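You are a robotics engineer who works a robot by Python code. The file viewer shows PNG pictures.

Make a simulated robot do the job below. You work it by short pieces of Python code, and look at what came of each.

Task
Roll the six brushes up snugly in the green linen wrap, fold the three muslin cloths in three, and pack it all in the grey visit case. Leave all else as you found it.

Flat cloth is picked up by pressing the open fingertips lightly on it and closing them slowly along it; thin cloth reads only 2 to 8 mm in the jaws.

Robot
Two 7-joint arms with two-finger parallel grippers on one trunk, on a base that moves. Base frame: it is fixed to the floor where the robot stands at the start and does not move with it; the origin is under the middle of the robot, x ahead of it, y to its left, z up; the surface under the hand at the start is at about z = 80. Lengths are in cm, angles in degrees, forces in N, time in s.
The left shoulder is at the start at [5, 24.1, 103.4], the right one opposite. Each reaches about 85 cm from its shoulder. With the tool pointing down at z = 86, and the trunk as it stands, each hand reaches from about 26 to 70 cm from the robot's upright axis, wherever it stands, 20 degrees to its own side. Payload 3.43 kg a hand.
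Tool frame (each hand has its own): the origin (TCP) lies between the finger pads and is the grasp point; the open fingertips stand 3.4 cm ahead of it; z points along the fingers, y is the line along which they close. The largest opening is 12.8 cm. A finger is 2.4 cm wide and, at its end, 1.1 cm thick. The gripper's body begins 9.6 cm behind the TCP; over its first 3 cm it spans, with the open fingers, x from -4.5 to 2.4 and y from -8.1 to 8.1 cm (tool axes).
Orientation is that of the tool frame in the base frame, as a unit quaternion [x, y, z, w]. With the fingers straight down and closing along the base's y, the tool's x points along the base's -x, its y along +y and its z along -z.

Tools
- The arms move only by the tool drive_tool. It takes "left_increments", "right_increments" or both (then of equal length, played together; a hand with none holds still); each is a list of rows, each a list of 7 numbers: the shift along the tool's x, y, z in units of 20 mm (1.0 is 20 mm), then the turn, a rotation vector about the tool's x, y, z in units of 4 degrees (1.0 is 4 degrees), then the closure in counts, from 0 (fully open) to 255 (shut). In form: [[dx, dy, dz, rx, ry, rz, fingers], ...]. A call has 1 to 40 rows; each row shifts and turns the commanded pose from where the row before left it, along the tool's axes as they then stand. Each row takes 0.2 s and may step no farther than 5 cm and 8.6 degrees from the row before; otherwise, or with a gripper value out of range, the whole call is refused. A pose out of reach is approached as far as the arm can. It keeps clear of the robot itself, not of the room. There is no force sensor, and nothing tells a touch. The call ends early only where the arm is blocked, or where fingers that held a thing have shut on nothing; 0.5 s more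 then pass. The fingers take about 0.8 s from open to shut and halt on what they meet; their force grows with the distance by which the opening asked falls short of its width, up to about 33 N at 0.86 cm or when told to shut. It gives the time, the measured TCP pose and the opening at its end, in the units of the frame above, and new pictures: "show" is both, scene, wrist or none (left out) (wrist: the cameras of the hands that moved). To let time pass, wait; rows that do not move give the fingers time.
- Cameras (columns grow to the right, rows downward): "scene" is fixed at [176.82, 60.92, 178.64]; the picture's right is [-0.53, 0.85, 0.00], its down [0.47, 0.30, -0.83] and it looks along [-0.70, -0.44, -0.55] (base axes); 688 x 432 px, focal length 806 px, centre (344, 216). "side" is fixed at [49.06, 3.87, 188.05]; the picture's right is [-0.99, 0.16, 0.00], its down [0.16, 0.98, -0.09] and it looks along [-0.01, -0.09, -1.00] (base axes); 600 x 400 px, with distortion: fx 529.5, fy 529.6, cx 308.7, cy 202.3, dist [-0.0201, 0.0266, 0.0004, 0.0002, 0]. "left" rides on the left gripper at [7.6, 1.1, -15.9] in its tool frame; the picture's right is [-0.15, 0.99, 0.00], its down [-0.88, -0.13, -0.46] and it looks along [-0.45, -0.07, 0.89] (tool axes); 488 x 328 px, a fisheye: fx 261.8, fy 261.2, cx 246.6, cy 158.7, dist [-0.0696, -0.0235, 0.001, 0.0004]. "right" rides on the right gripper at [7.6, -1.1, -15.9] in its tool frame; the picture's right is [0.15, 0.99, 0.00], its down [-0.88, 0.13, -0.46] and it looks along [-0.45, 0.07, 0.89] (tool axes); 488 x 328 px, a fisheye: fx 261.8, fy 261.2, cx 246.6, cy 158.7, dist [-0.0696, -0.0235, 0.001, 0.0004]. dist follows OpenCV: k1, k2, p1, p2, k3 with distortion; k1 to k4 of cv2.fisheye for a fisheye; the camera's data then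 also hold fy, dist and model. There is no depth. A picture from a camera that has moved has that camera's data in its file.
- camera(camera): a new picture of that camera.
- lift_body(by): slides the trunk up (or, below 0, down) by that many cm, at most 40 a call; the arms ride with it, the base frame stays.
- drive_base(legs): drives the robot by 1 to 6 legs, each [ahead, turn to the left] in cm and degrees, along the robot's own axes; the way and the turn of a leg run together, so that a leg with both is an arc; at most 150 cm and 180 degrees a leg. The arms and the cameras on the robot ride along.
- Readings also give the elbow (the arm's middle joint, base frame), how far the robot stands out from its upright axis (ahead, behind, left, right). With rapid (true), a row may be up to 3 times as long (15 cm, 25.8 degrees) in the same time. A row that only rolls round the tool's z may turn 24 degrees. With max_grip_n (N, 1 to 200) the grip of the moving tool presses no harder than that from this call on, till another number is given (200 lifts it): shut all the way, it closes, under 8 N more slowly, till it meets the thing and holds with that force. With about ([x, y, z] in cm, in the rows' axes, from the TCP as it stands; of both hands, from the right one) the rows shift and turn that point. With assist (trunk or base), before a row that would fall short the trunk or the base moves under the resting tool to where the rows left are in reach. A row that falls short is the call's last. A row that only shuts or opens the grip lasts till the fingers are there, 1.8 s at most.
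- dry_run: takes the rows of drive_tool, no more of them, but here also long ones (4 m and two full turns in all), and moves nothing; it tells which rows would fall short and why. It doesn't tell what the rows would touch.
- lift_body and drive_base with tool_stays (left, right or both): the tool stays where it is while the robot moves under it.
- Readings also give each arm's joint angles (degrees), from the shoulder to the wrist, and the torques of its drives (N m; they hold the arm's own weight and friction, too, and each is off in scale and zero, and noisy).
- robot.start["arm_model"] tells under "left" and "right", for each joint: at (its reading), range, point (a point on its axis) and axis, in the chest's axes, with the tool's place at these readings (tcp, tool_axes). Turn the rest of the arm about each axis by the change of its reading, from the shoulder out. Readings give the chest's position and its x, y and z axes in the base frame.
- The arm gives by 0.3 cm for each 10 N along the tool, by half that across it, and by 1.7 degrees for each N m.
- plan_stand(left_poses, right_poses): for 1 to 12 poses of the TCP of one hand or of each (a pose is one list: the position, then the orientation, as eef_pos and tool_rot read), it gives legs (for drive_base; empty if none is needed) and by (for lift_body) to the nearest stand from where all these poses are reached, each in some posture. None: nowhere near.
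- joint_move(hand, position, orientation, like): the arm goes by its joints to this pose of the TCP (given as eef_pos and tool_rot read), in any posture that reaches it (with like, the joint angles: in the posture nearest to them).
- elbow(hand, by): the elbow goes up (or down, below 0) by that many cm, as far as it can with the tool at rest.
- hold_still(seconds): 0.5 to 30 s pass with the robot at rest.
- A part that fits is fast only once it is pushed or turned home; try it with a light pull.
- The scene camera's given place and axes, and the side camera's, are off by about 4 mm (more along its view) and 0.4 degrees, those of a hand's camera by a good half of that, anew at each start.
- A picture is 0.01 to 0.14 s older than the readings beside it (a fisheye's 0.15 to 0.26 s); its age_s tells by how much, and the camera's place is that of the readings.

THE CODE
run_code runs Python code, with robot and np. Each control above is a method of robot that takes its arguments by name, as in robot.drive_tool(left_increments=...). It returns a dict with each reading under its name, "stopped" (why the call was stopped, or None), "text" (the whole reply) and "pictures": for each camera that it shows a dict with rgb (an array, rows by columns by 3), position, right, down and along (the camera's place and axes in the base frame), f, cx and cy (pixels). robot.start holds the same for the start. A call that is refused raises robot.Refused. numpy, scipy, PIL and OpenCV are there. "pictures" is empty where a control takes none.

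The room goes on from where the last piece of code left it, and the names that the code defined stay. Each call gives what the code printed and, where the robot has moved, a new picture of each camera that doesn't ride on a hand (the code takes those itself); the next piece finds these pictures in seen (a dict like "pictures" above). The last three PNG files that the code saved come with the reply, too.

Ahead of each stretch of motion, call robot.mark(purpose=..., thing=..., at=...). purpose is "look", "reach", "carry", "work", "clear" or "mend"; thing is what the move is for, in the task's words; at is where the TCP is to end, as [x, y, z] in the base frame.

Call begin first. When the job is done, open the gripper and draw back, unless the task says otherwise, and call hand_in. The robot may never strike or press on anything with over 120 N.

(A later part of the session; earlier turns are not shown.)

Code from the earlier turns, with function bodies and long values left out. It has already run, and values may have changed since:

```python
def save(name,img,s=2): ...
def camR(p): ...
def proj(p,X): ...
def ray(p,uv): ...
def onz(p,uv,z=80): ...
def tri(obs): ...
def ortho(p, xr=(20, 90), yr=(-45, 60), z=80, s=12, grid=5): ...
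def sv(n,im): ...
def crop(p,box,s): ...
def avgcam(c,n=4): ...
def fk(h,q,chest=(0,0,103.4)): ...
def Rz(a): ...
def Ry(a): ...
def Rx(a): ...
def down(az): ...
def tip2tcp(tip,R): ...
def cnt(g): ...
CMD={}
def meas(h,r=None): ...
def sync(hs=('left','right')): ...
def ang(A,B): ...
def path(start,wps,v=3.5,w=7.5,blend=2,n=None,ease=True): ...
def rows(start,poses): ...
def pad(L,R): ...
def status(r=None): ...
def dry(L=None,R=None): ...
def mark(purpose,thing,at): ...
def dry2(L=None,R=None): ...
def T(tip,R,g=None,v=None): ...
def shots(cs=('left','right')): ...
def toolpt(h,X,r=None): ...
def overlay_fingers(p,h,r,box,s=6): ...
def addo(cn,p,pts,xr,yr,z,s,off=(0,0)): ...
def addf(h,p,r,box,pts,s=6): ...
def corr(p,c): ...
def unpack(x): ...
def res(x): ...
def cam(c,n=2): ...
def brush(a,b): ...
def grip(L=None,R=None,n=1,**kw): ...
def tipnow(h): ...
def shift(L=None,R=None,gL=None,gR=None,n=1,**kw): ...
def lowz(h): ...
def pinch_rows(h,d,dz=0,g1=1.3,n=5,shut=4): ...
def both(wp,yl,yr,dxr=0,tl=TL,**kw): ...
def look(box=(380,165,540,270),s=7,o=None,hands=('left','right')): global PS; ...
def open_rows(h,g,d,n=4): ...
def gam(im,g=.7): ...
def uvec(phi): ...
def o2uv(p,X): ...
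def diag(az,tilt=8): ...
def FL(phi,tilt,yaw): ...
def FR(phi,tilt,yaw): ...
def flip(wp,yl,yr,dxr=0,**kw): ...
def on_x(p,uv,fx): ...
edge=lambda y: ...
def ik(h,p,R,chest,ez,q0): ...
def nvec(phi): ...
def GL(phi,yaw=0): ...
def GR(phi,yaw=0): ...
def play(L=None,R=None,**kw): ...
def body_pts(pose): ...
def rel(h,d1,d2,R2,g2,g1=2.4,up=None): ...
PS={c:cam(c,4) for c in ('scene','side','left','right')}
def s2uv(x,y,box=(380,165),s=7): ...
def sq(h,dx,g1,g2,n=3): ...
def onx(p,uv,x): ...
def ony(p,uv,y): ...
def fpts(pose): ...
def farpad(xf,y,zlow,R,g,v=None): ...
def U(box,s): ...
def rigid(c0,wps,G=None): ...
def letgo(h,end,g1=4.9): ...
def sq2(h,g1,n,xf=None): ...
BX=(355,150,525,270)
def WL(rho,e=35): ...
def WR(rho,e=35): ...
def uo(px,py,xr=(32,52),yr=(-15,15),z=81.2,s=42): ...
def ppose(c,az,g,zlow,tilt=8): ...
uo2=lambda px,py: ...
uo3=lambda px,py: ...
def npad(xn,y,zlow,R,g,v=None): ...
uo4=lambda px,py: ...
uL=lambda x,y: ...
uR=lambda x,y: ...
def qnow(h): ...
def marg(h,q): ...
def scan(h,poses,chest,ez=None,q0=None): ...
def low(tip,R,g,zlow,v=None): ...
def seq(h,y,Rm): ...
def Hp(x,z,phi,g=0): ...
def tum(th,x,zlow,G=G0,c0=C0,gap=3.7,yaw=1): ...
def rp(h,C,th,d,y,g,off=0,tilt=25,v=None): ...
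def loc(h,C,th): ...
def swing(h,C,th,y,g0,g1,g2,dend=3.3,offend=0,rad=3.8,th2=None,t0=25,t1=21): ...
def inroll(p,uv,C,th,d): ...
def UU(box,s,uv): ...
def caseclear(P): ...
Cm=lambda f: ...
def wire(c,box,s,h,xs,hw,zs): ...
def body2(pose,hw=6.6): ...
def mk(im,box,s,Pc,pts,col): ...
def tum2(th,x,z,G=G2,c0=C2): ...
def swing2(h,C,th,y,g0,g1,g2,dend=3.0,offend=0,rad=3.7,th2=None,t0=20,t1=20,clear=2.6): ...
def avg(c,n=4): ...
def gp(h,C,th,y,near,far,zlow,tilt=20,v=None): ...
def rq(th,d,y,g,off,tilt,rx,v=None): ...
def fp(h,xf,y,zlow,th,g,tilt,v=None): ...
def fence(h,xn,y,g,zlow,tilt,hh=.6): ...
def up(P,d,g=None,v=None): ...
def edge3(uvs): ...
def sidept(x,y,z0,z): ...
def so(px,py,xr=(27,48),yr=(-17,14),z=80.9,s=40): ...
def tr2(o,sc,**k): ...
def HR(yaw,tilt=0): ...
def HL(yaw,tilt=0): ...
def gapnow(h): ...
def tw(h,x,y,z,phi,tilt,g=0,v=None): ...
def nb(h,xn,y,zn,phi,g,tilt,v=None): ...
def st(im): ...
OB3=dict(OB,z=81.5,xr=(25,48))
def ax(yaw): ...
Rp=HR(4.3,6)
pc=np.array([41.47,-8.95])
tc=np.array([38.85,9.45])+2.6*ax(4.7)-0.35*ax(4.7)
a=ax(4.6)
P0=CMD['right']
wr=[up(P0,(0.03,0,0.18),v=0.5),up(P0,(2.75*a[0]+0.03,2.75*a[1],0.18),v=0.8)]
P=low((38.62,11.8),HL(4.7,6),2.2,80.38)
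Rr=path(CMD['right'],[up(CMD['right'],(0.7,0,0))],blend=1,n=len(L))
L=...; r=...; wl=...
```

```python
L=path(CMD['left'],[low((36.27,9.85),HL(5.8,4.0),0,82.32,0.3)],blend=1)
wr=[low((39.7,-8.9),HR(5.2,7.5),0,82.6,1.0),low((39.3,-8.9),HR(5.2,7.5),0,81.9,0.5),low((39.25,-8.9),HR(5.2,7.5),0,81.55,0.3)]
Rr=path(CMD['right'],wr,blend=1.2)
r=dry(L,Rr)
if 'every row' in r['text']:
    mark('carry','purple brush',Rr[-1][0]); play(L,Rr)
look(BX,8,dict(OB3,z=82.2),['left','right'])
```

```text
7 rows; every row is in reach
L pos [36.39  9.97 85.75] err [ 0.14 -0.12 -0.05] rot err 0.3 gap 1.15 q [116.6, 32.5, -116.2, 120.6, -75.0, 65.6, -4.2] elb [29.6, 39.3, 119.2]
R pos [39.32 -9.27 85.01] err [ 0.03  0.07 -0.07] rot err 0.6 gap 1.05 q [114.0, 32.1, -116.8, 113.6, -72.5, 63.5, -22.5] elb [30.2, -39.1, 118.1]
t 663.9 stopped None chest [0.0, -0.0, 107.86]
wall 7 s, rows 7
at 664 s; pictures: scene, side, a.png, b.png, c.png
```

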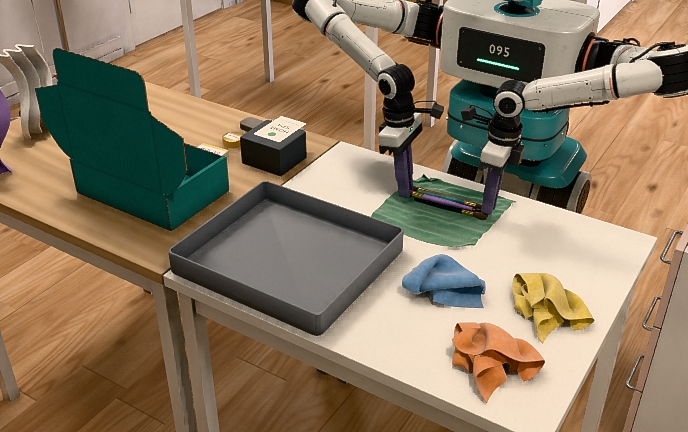

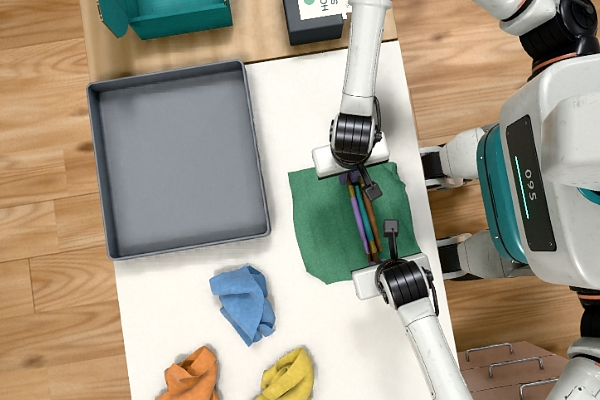

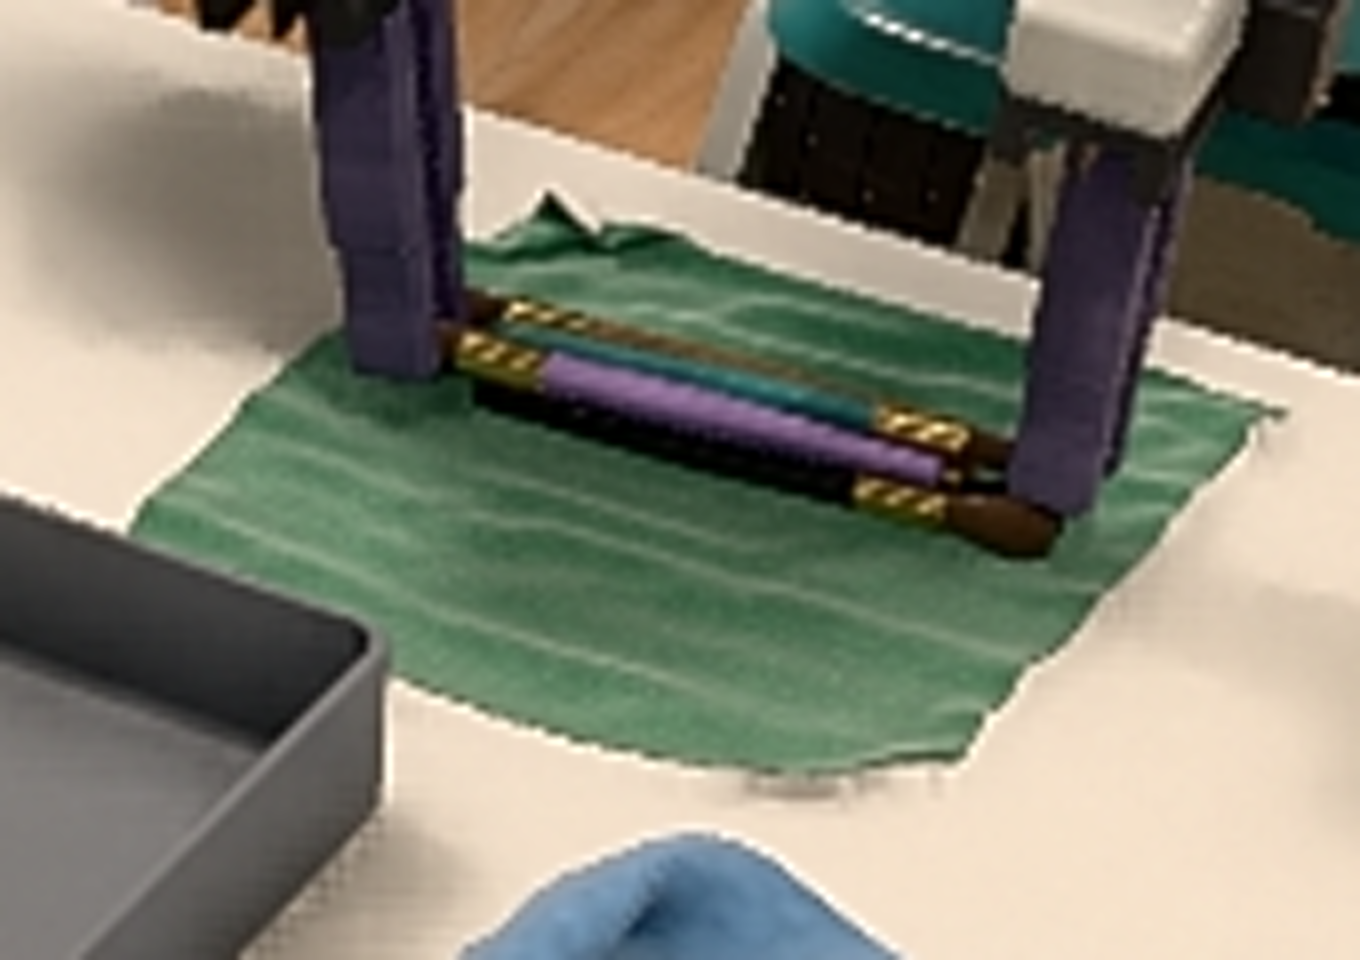

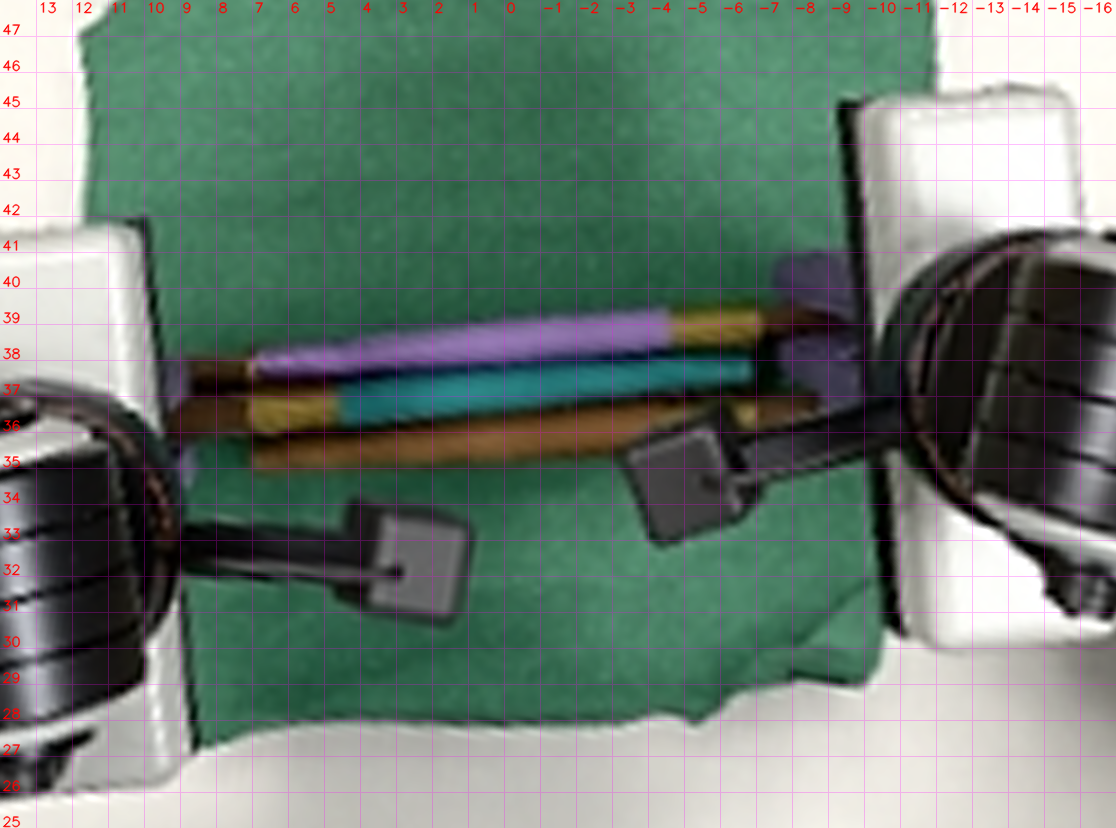

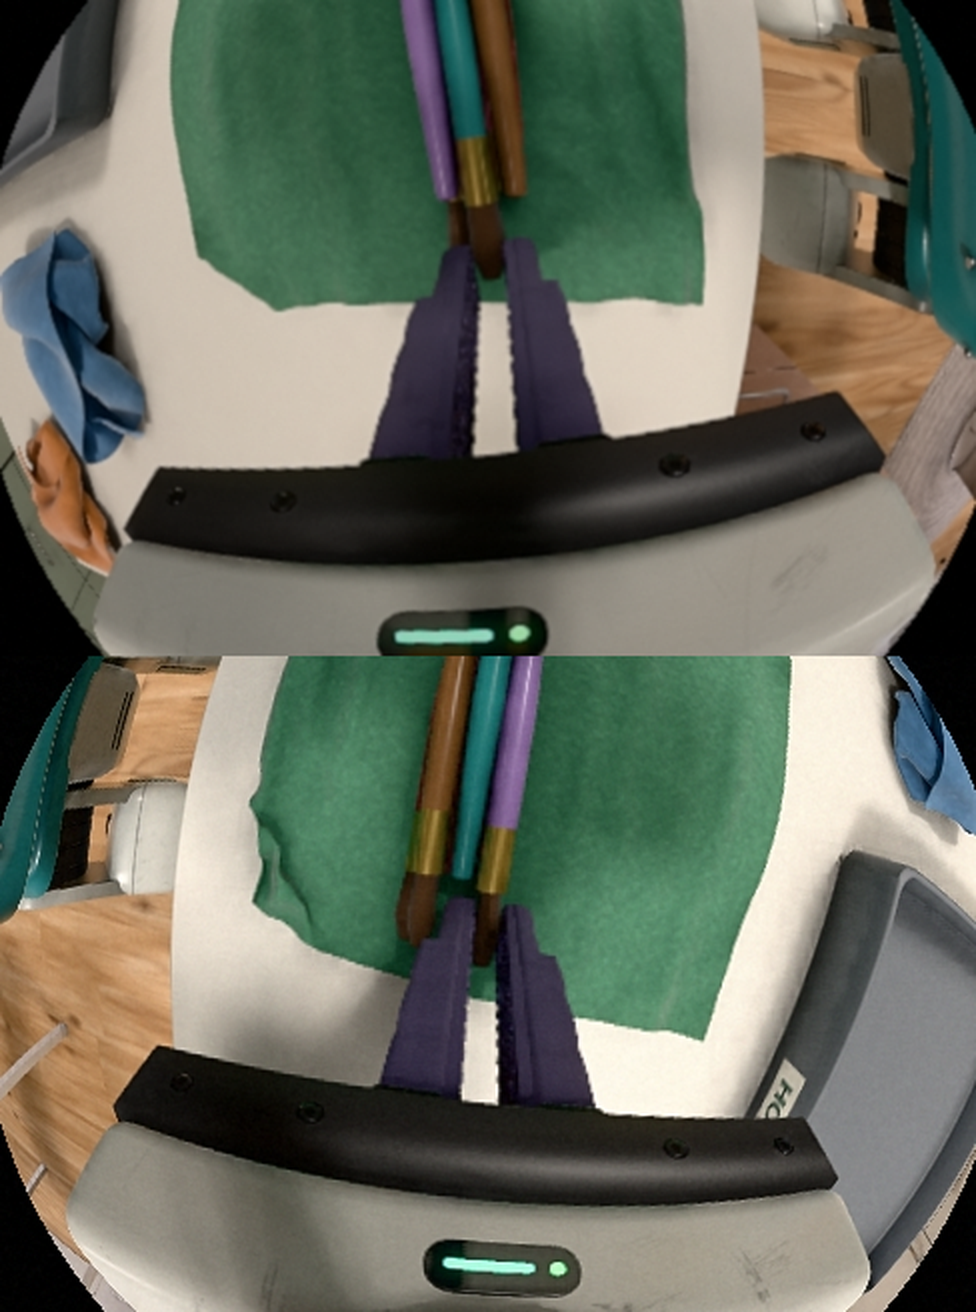

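```python
mark('clear','brushes',CMD['left'][0]+[0,0,2.5])
grip(1.9,None,quiet=True)
play(None,[up(CMD['right'],(0.05,0,-0.03),1.7)],quiet=True)
Rc=HL(4.9,8)
wl=[up(CMD['left'],(0,0.3,1.8),v=1.2),low((37.0,2.0),Rc,5.4,84.3,2.6),low((37.12,0),Rc,5.4,83.9,1.5)]
L=path(CMD['left'],wl,blend=1.2)
wr=[up(CMD['right'],(0,-0.5,2.6),v=1.5),low((33,-10),FR(0,16,0),2.7,84.2,2.5),low((28.6,-7.5),FR(0,18,0),2.7,83.0,2.0)]
Rr=path(CMD['right'],wr,blend=1.2)
r=dry(L,Rr)
if 'every row' in r['text']:
    mark('reach','brushes',L[-1][0]); play(L,Rr)
look(BX,8,dict(OB3,z=82.2),['left','right'])
```

```text
9 rows; every row is in reach
L pos [37.22  0.29 87.33] err [ 0.14 -0.18 -0.1 ] rot err 0.6 gap 5.35 q [114.4, 17.6, -110.2, 110.2, -71.5, 63.8, 0.5] elb [32.7, 31.7, 119.8]
R pos [28.56 -8.53 86.62] err [-0.04  0.02  0.02] rot err 0.3 gap 2.54 q [119.3, 43.4, -117.3, 138.9, -79.4, 52.6, -1.7] elb [26.2, -44.1, 118.8]
t 667.7 stopped None chest [0.0, -0.0, 107.96]
wall 11 s, rows 9
at 668 s; pictures: scene, side, a.png, b.png, c.png
```

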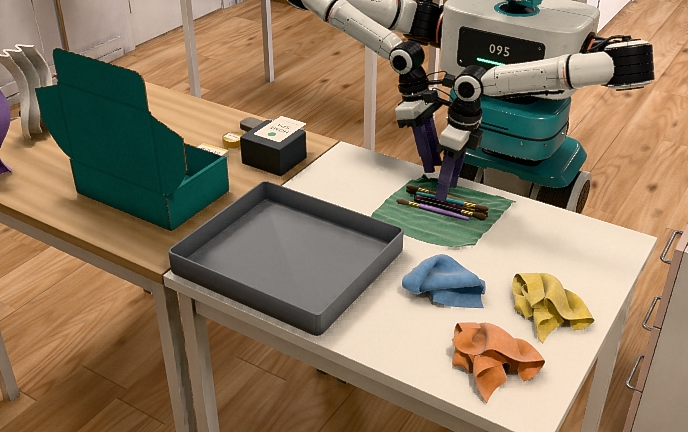

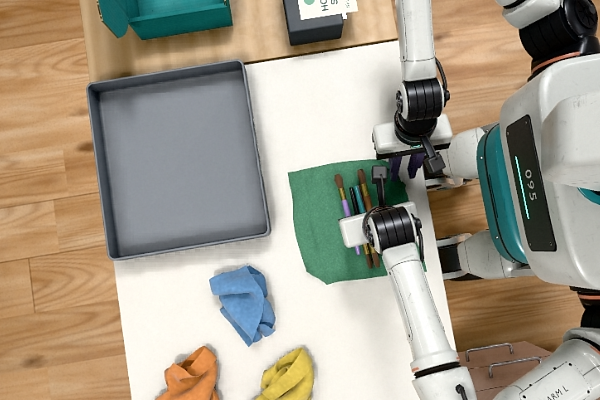

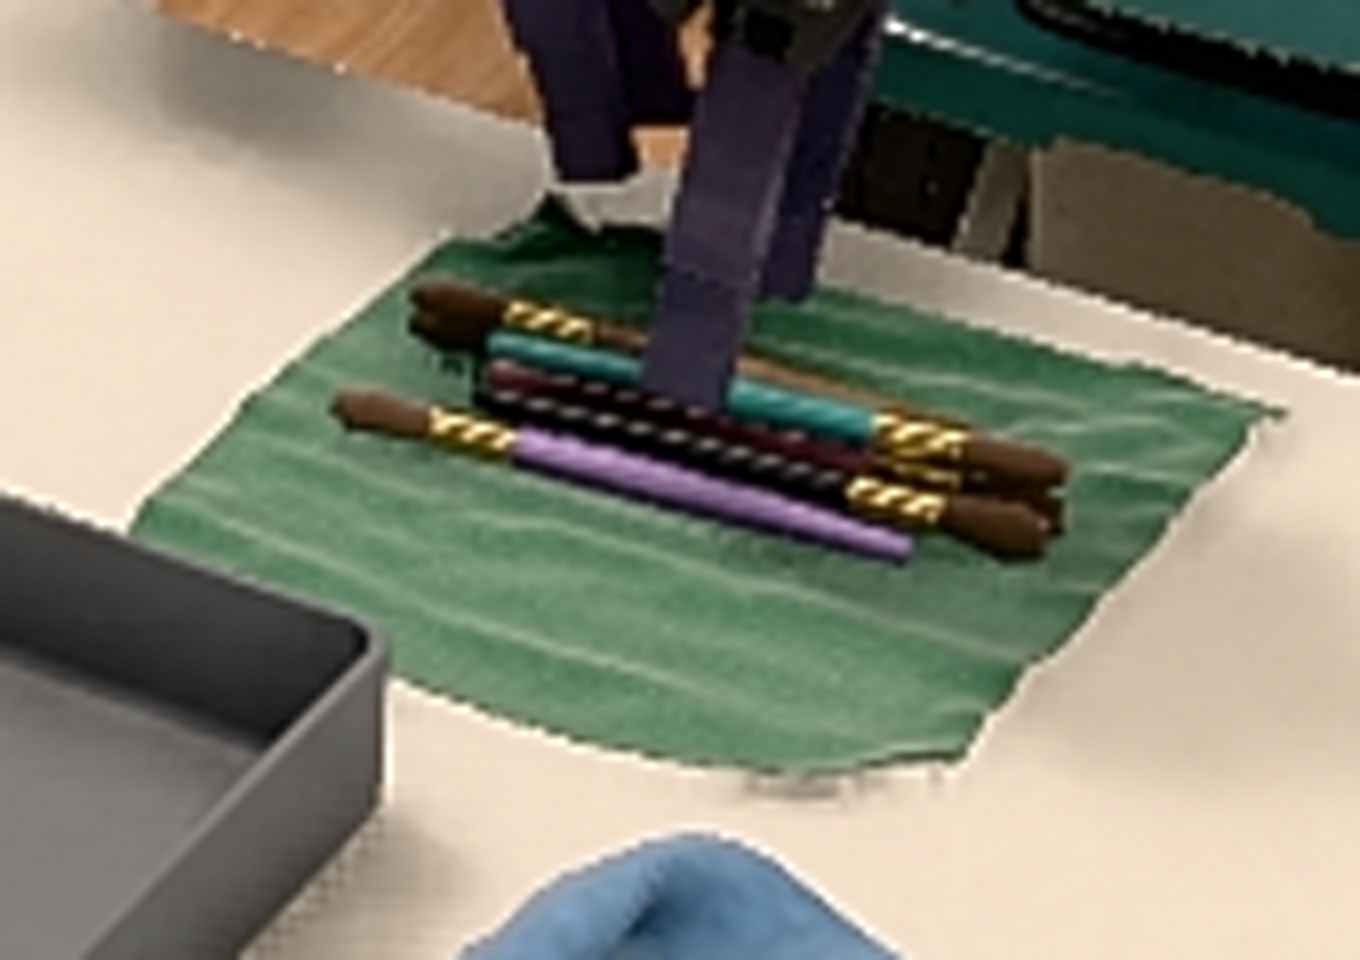

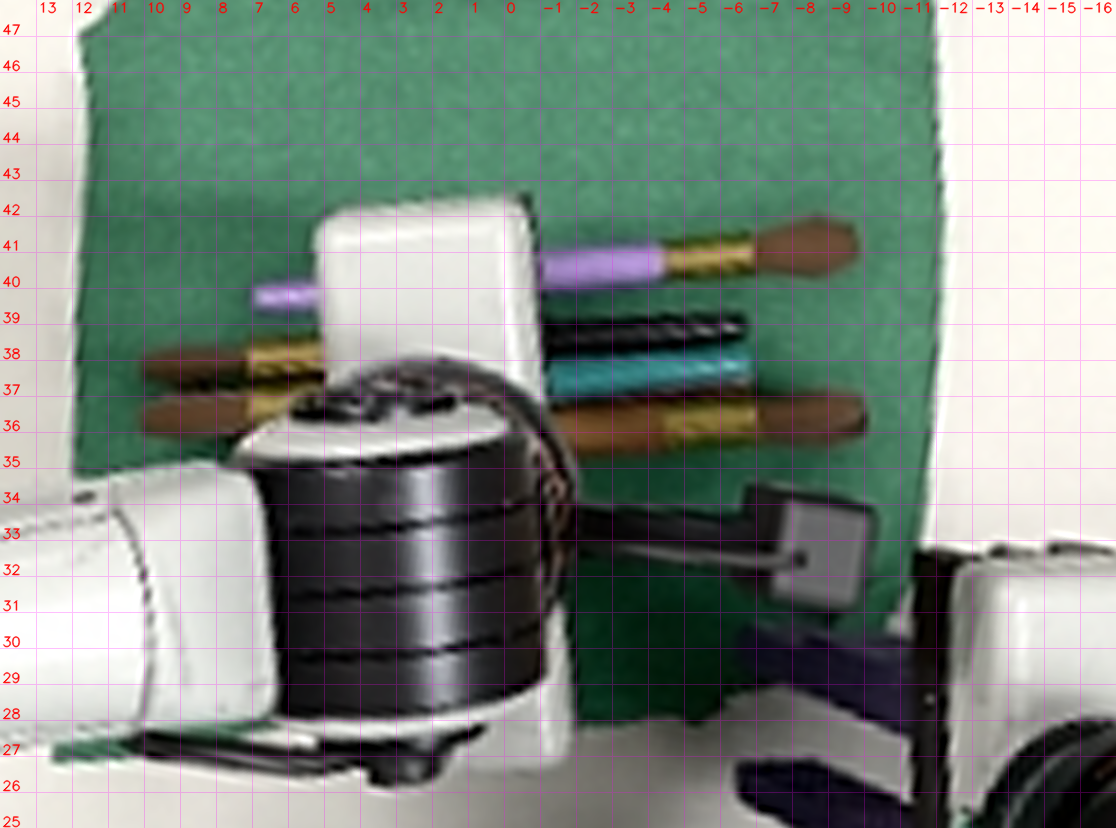

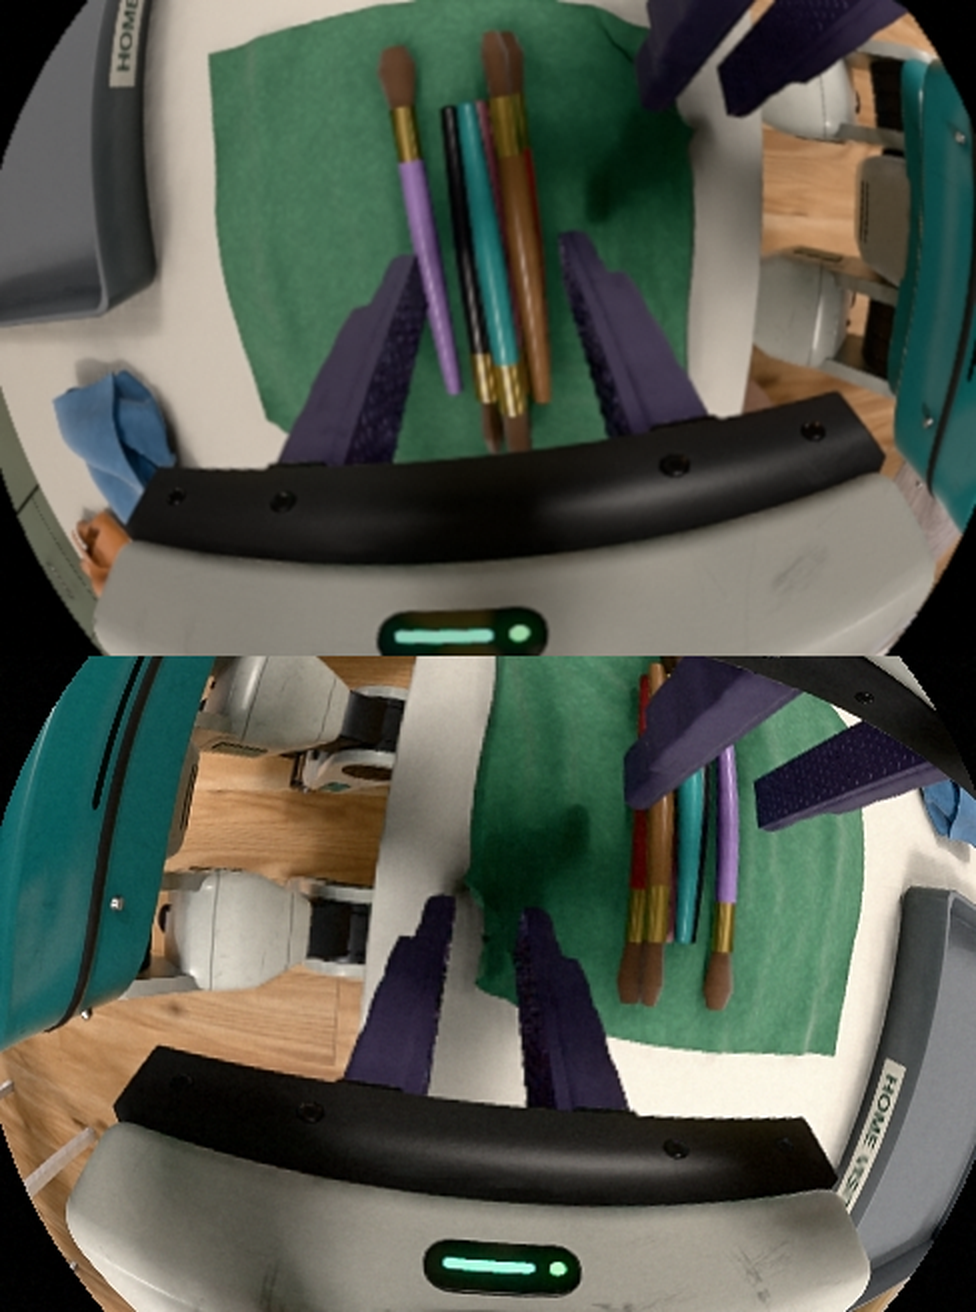

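```python
for c in ('scene','left','right','side'): PS[c]=avg(c,5)
B2=(392,180,497,225); sv('a.png',gam(crop(PS['scene'],B2,13),0.6))
OO=dict(xr=(33,44),yr=(-12,12),z=81.5,s=50,grid=1); sv('b.png',gam(ortho(PS['side'],**OO),0.7))
sv('c.png',gam(crop(PS['left'],(180,5,300,235),4),0.6))
```

```text
at 668 s; pictures: a.png, b.png, c.png
```

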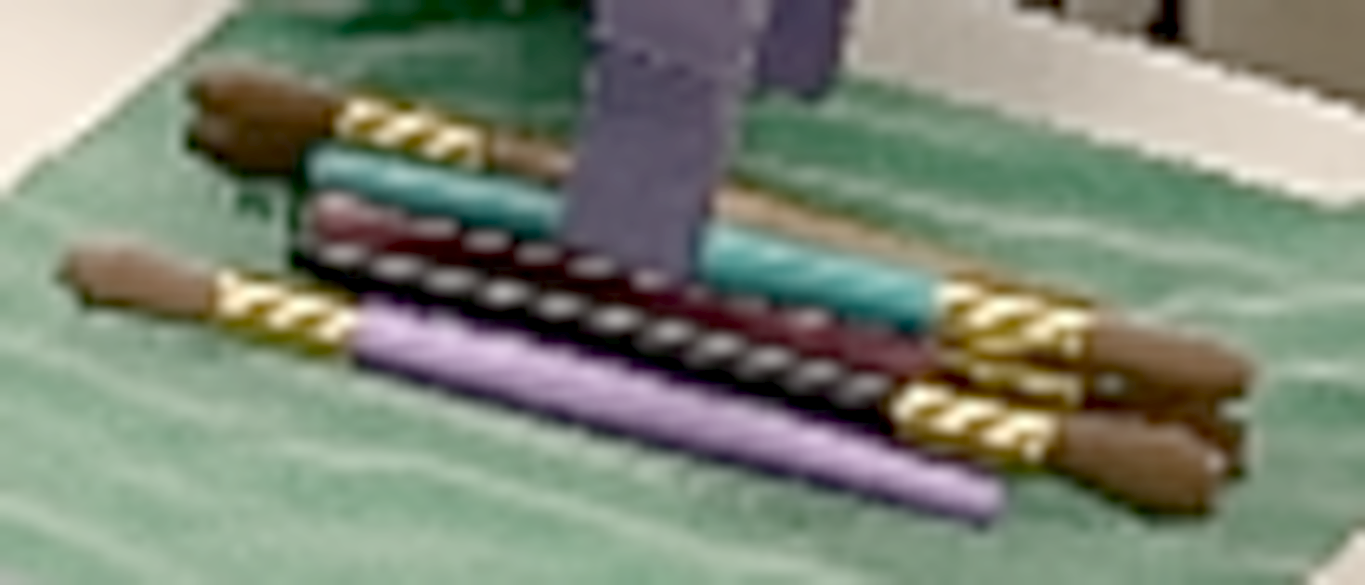

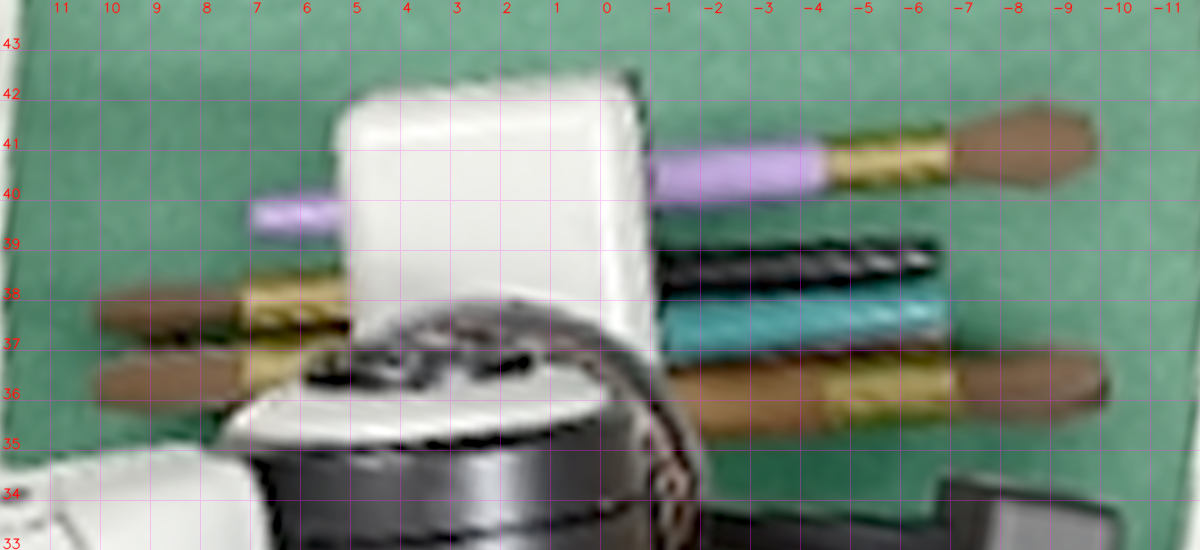

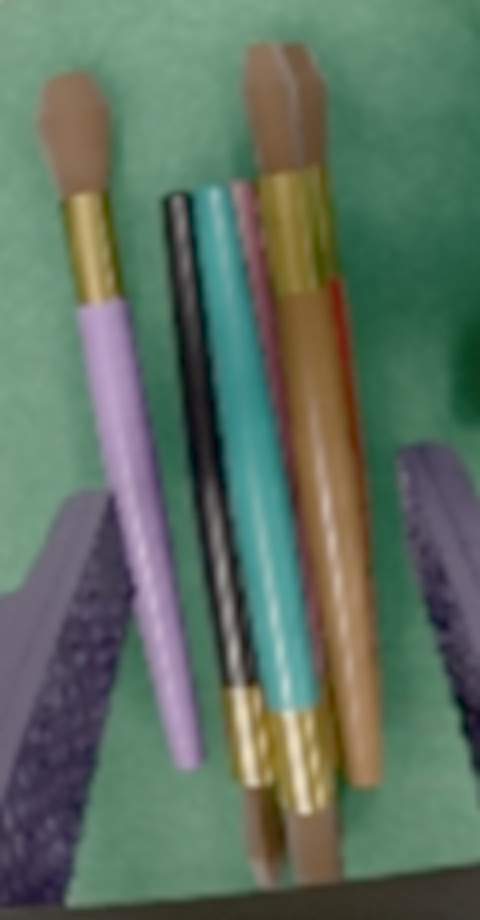

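```python
def tr3(o,sc,B=B2,s=13,OO=OO):
    p=np.array([OO['xr'][1]-o[1]/OO['s'],OO['yr'][1]-o[0]/OO['s'],OO['z']])
    u=np.asarray(proj(PS['side'],p)).reshape(-1)[:2]
    X,e=tri([(PS['side'],u),(PS['scene'],UU(B,s,sc))]); return X.round(2),e
for n,o,sc in [('teal end',(92,385),(1252,376)),('teal junc',(243,374),(1090,335)),('teal tip',(943,307),(310,166)),
               ('black end',(96,314),(1220,482)),('black junc',(243,305),(1055,440)),('black tip',(938,257),(292,255)),
               ('brown end',(1105,380),(190,88)),('brown junc',(955,392),(338,118)),
               ('purple end',(1098,140),(60,264)),('purple junc',(952,154),(218,296)),('purple tip',(252,218),(1003,500))]:
    print(n,*tr3(o,sc))
```

```text
teal end [36.45 10.07 82.67] [0.03, 0.03]
teal junc [36.63  7.14 82.57] [0.03, 0.03]
teal tip [37.92 -6.86 81.92] [0.05, 0.05]
black end [37.68 10.12 81.25] [0.03, 0.03]
black junc [37.85  7.19 81.15] [0.04, 0.04]
black tip [38.75 -6.81 80.56] [0.05, 0.05]
brown end [ 36.42 -10.08  81.67] [0.0, 0.0]
brown junc [36.25 -7.14 81.92] [0.1, 0.1]
purple end [ 41.12 -10.07  80.54] [0.02, 0.02]
purple junc [40.86 -7.11 80.75] [0.01, 0.01]
purple tip [39.56  7.03 80.85] [0.05, 0.05]
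at 668 s; pictures: none, as the robot has not moved
```

```python
Rt=HL(5.3,6); ct=(36.45,9.15)
L=path(CMD['left'],[low((36.5,8.5),Rt,2.0,84.2,2.6),low(ct,Rt,2.0,83.7,1.2),low(ct,Rt,2.0,82.3,0.8)],blend=1.2)
Rb2=HR(4.0,6); cb2=(36.38,-9.0)
Rr=path(CMD['right'],[low((35.8,-9.0),Rb2,2.0,83.7,2.2),low(cb2,Rb2,2.0,83.2,1.2),low(cb2,Rb2,2.0,81.5,0.8)],blend=1.2)
Rr=[CMD['right']]+Rr
r=dry(L,Rr)
if 'every row' in r['text']:
    mark('reach','teal and brown brushes',L[-1][0]); play(L,Rr)
look(BX,8,None,['left','right'])
```

```text
9 rows; every row is in reach
L pos [36.57  9.37 85.71] err [ 0.15 -0.13 -0.1 ] rot err 0.2 gap 2.14 q [115.7, 33.0, -115.8, 120.5, -75.6, 64.1, -4.9] elb [29.7, 39.5, 118.9]
R pos [36.37 -9.23 84.92] err [-0.03  0.12 -0.09] rot err 0.6 gap 2.04 q [115.4, 32.2, -117.2, 119.7, -74.5, 62.9, -15.2] elb [29.9, -39.1, 118.8]
t 669.9 stopped None chest [0.0, -0.0, 107.98]
wall 7 s, rows 9
at 670 s; pictures: scene, side, a.png, c.png
```

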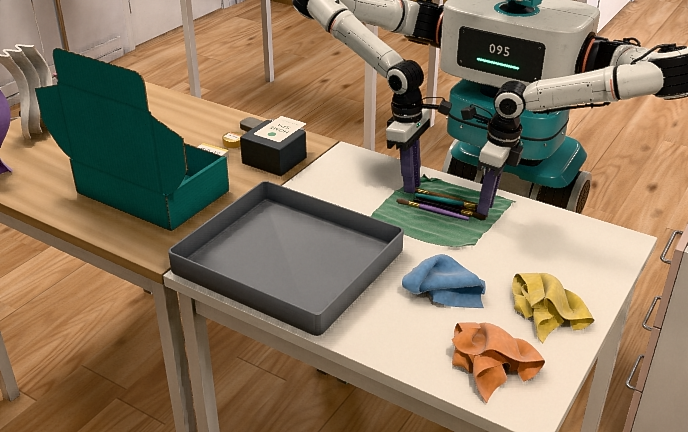

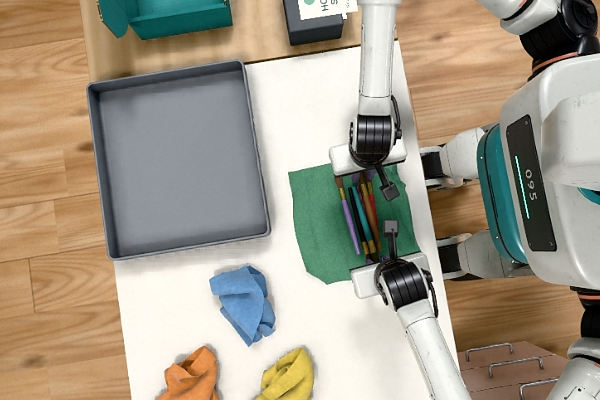

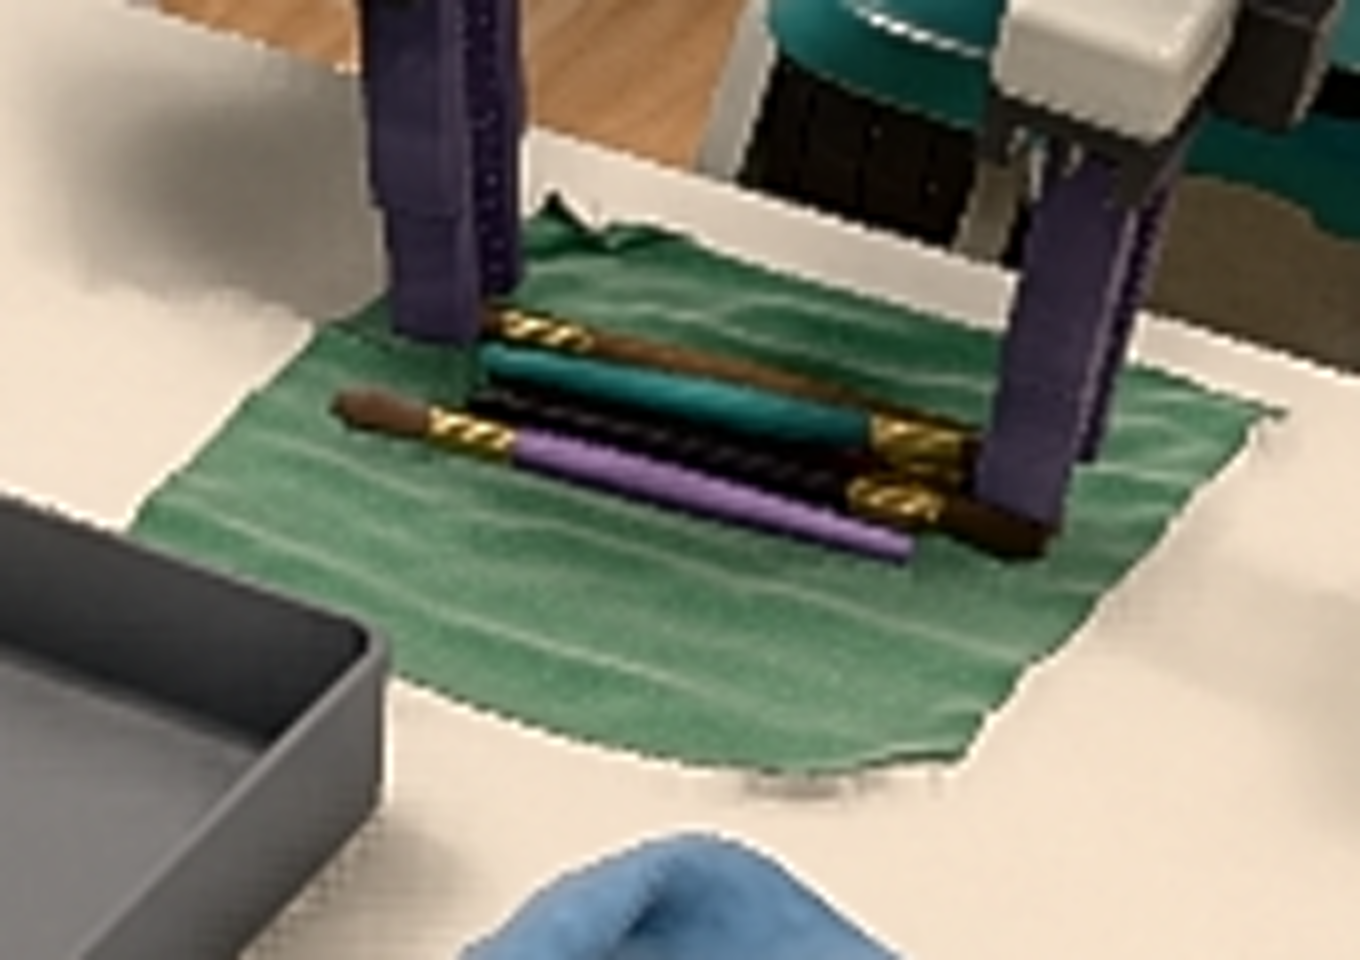

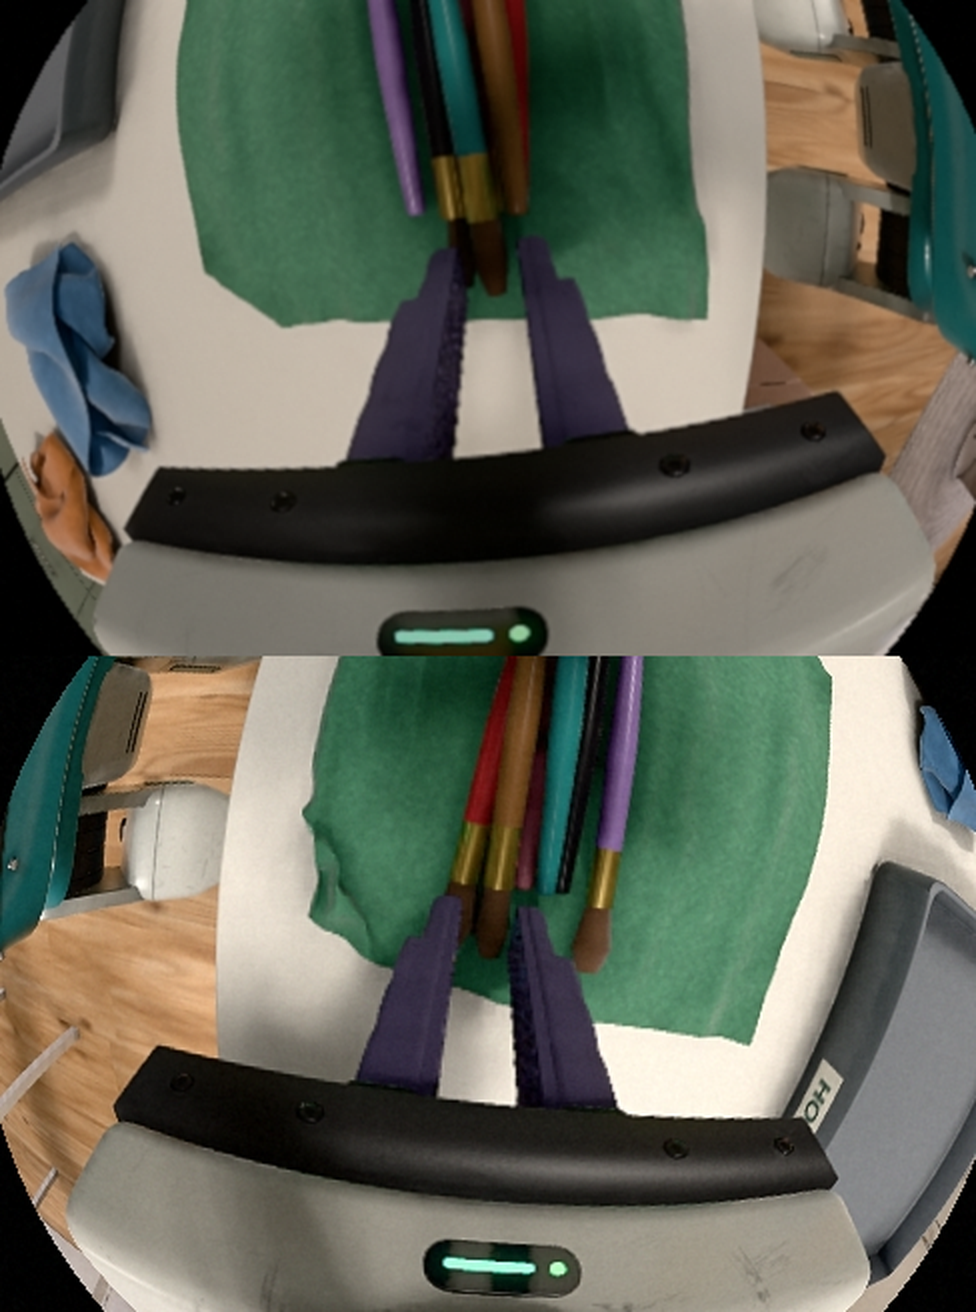

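```python
for c in ('scene','left','right','side'): PS[c]=avg(c,3)
sv('a.png',gam(crop(PS['scene'],B2,13),0.6))
sv('b.png',gam(ortho(PS['side'],**OO),0.7))
sv('c.png',gam(crop(PS['right'],(200,0,330,175),6),0.6))
for n,uv in [('red junc',(470/2,(884-656)/2)),('red fer',(476/2,(822-656)/2)),('pink tip',(526/2,(888-656)/2)),('black tip',(565/2,(890-656)/2))]: print(n,onz(PS['right'],uv,80.8).round(2))
for n,uv in [('brown junc',(497/2,(888-656)/2)),('brown fer',(508/2,(828-656)/2)),('teal tip',(548/2,(892-656)/2))]: print(n,onz(PS['right'],uv,81.85).round(2))
```

```text
red junc [35.34 -7.42 80.8 ]
red fer [35.05 -4.82 80.8 ]
pink tip [37.64 -7.11 80.8 ]
black tip [39.26 -6.83 80.8 ]
brown junc [36.4  -7.16 81.85]
brown fer [36.31 -4.72 81.85]
teal tip [38.41 -6.88 81.85]
at 670 s; pictures: a.png, b.png, c.png
```

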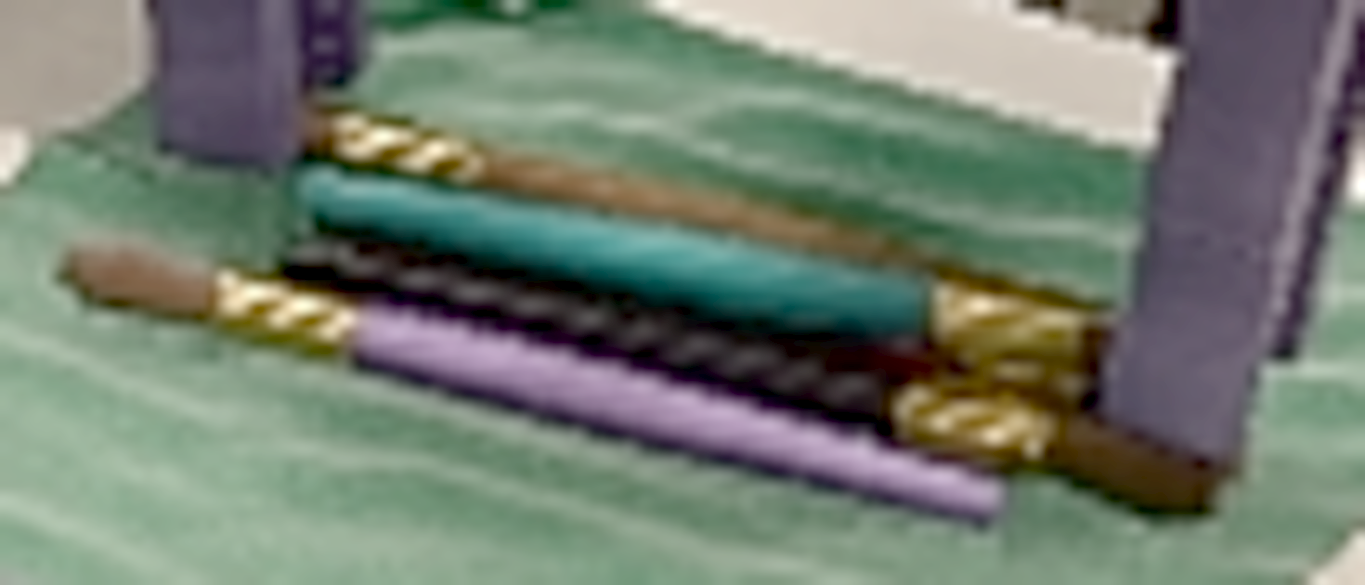

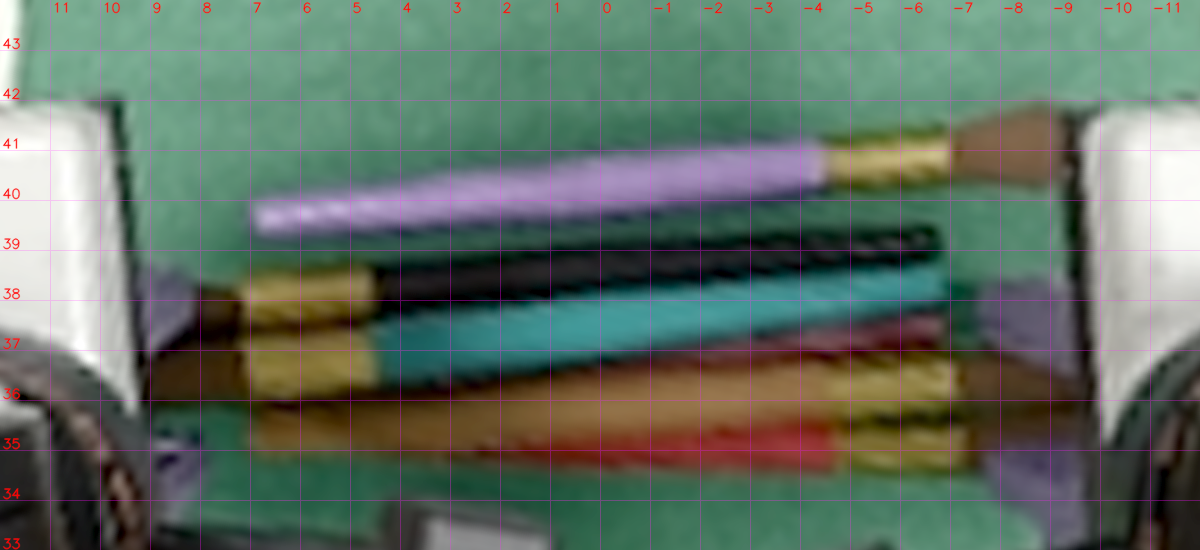

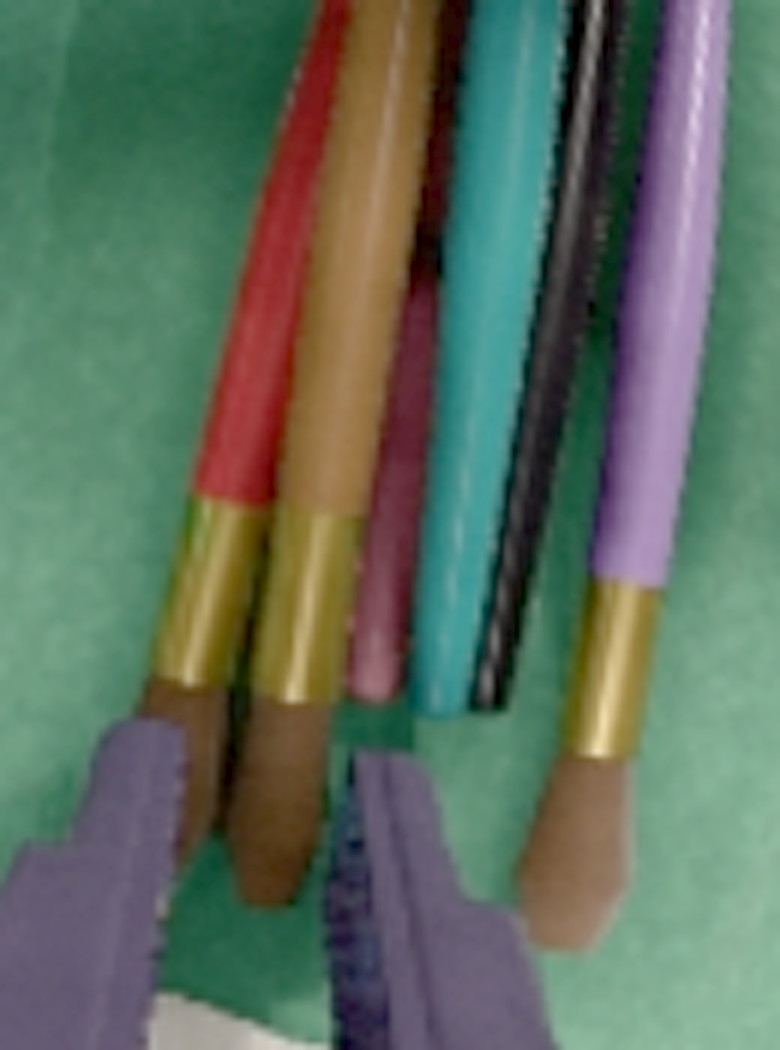

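```python
old=PS['right']['rgb'].astype(float); new=avg('right',3)
print(np.abs(new['rgb'][0:175,200:330].astype(float)-old[0:175,200:330]).mean())
BR=(200,0,330,175)
def tr4(o,rc,sc=None):
    p=np.array([OO['xr'][1]-o[1]/OO['s'],OO['yr'][1]-o[0]/OO['s'],OO['z']])
    u=np.asarray(proj(PS['side'],p)).reshape(-1)[:2]
    obs=[(PS['side'],u),(PS['right'],UU(BR,6,rc))]+([(PS['scene'],UU(B2,13,sc))] if sc else [])
    X,e=tri(obs); return X.round(2),e
print('brown junc',*tr4((955,380),(296,703),(333,130))); print('brown fer',*tr4((828,388),(320,515),(480,165)))
print('teal tip',*tr4((943,283),(437,715),(300,188))); print('black tip',*tr4((938,243),(488,712),(285,262)))
print('red junc',*tr4((965,445),(190,684))); print('red fer',*tr4((835,450),(232,500))); print('purple junc',*tr4((952,154),(600,757),(218,296)))
```

```text
1.2927619047619048
brown junc [36.47 -7.17 81.8 ] [0.11, 0.07, 0.04]
brown fer [36.25 -4.58 81.83] [0.06, 0.14, 0.1]
teal tip [38.36 -6.91 81.71] [0.07, 0.11, 0.04]
black tip [39.12 -6.86 80.67] [0.06, 0.18, 0.15]
red junc [35.09 -7.32 81.5 ] [0.02, 0.02]
red fer [35.11 -4.68 82.33] [0.05, 0.05]
purple junc [40.89 -7.15 80.8 ] [0.04, 0.11, 0.07]
at 670 s; pictures: none, as the robot has not moved
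```

```python
import inspect
status()
look(BX,8,OB3,('left','right'))
```

```text
L pos [36.57  9.37 85.71] err [ 0.15 -0.13 -0.1 ] rot err 0.2 gap 2.14 q [115.7, 33.0, -115.8, 120.5, -75.6, 64.1, -4.9] elb [29.7, 39.5, 118.9]
R pos [36.37 -9.23 84.92] err [-0.03  0.12 -0.09] rot err 0.6 gap 2.04 q [115.4, 32.2, -117.2, 119.7, -74.5, 62.9, -15.2] elb [29.9, -39.1, 118.8]
t 669.9 stopped None chest [0.0, -0.0, 107.98]
at 670 s; pictures: a.png, b.png, c.png
```

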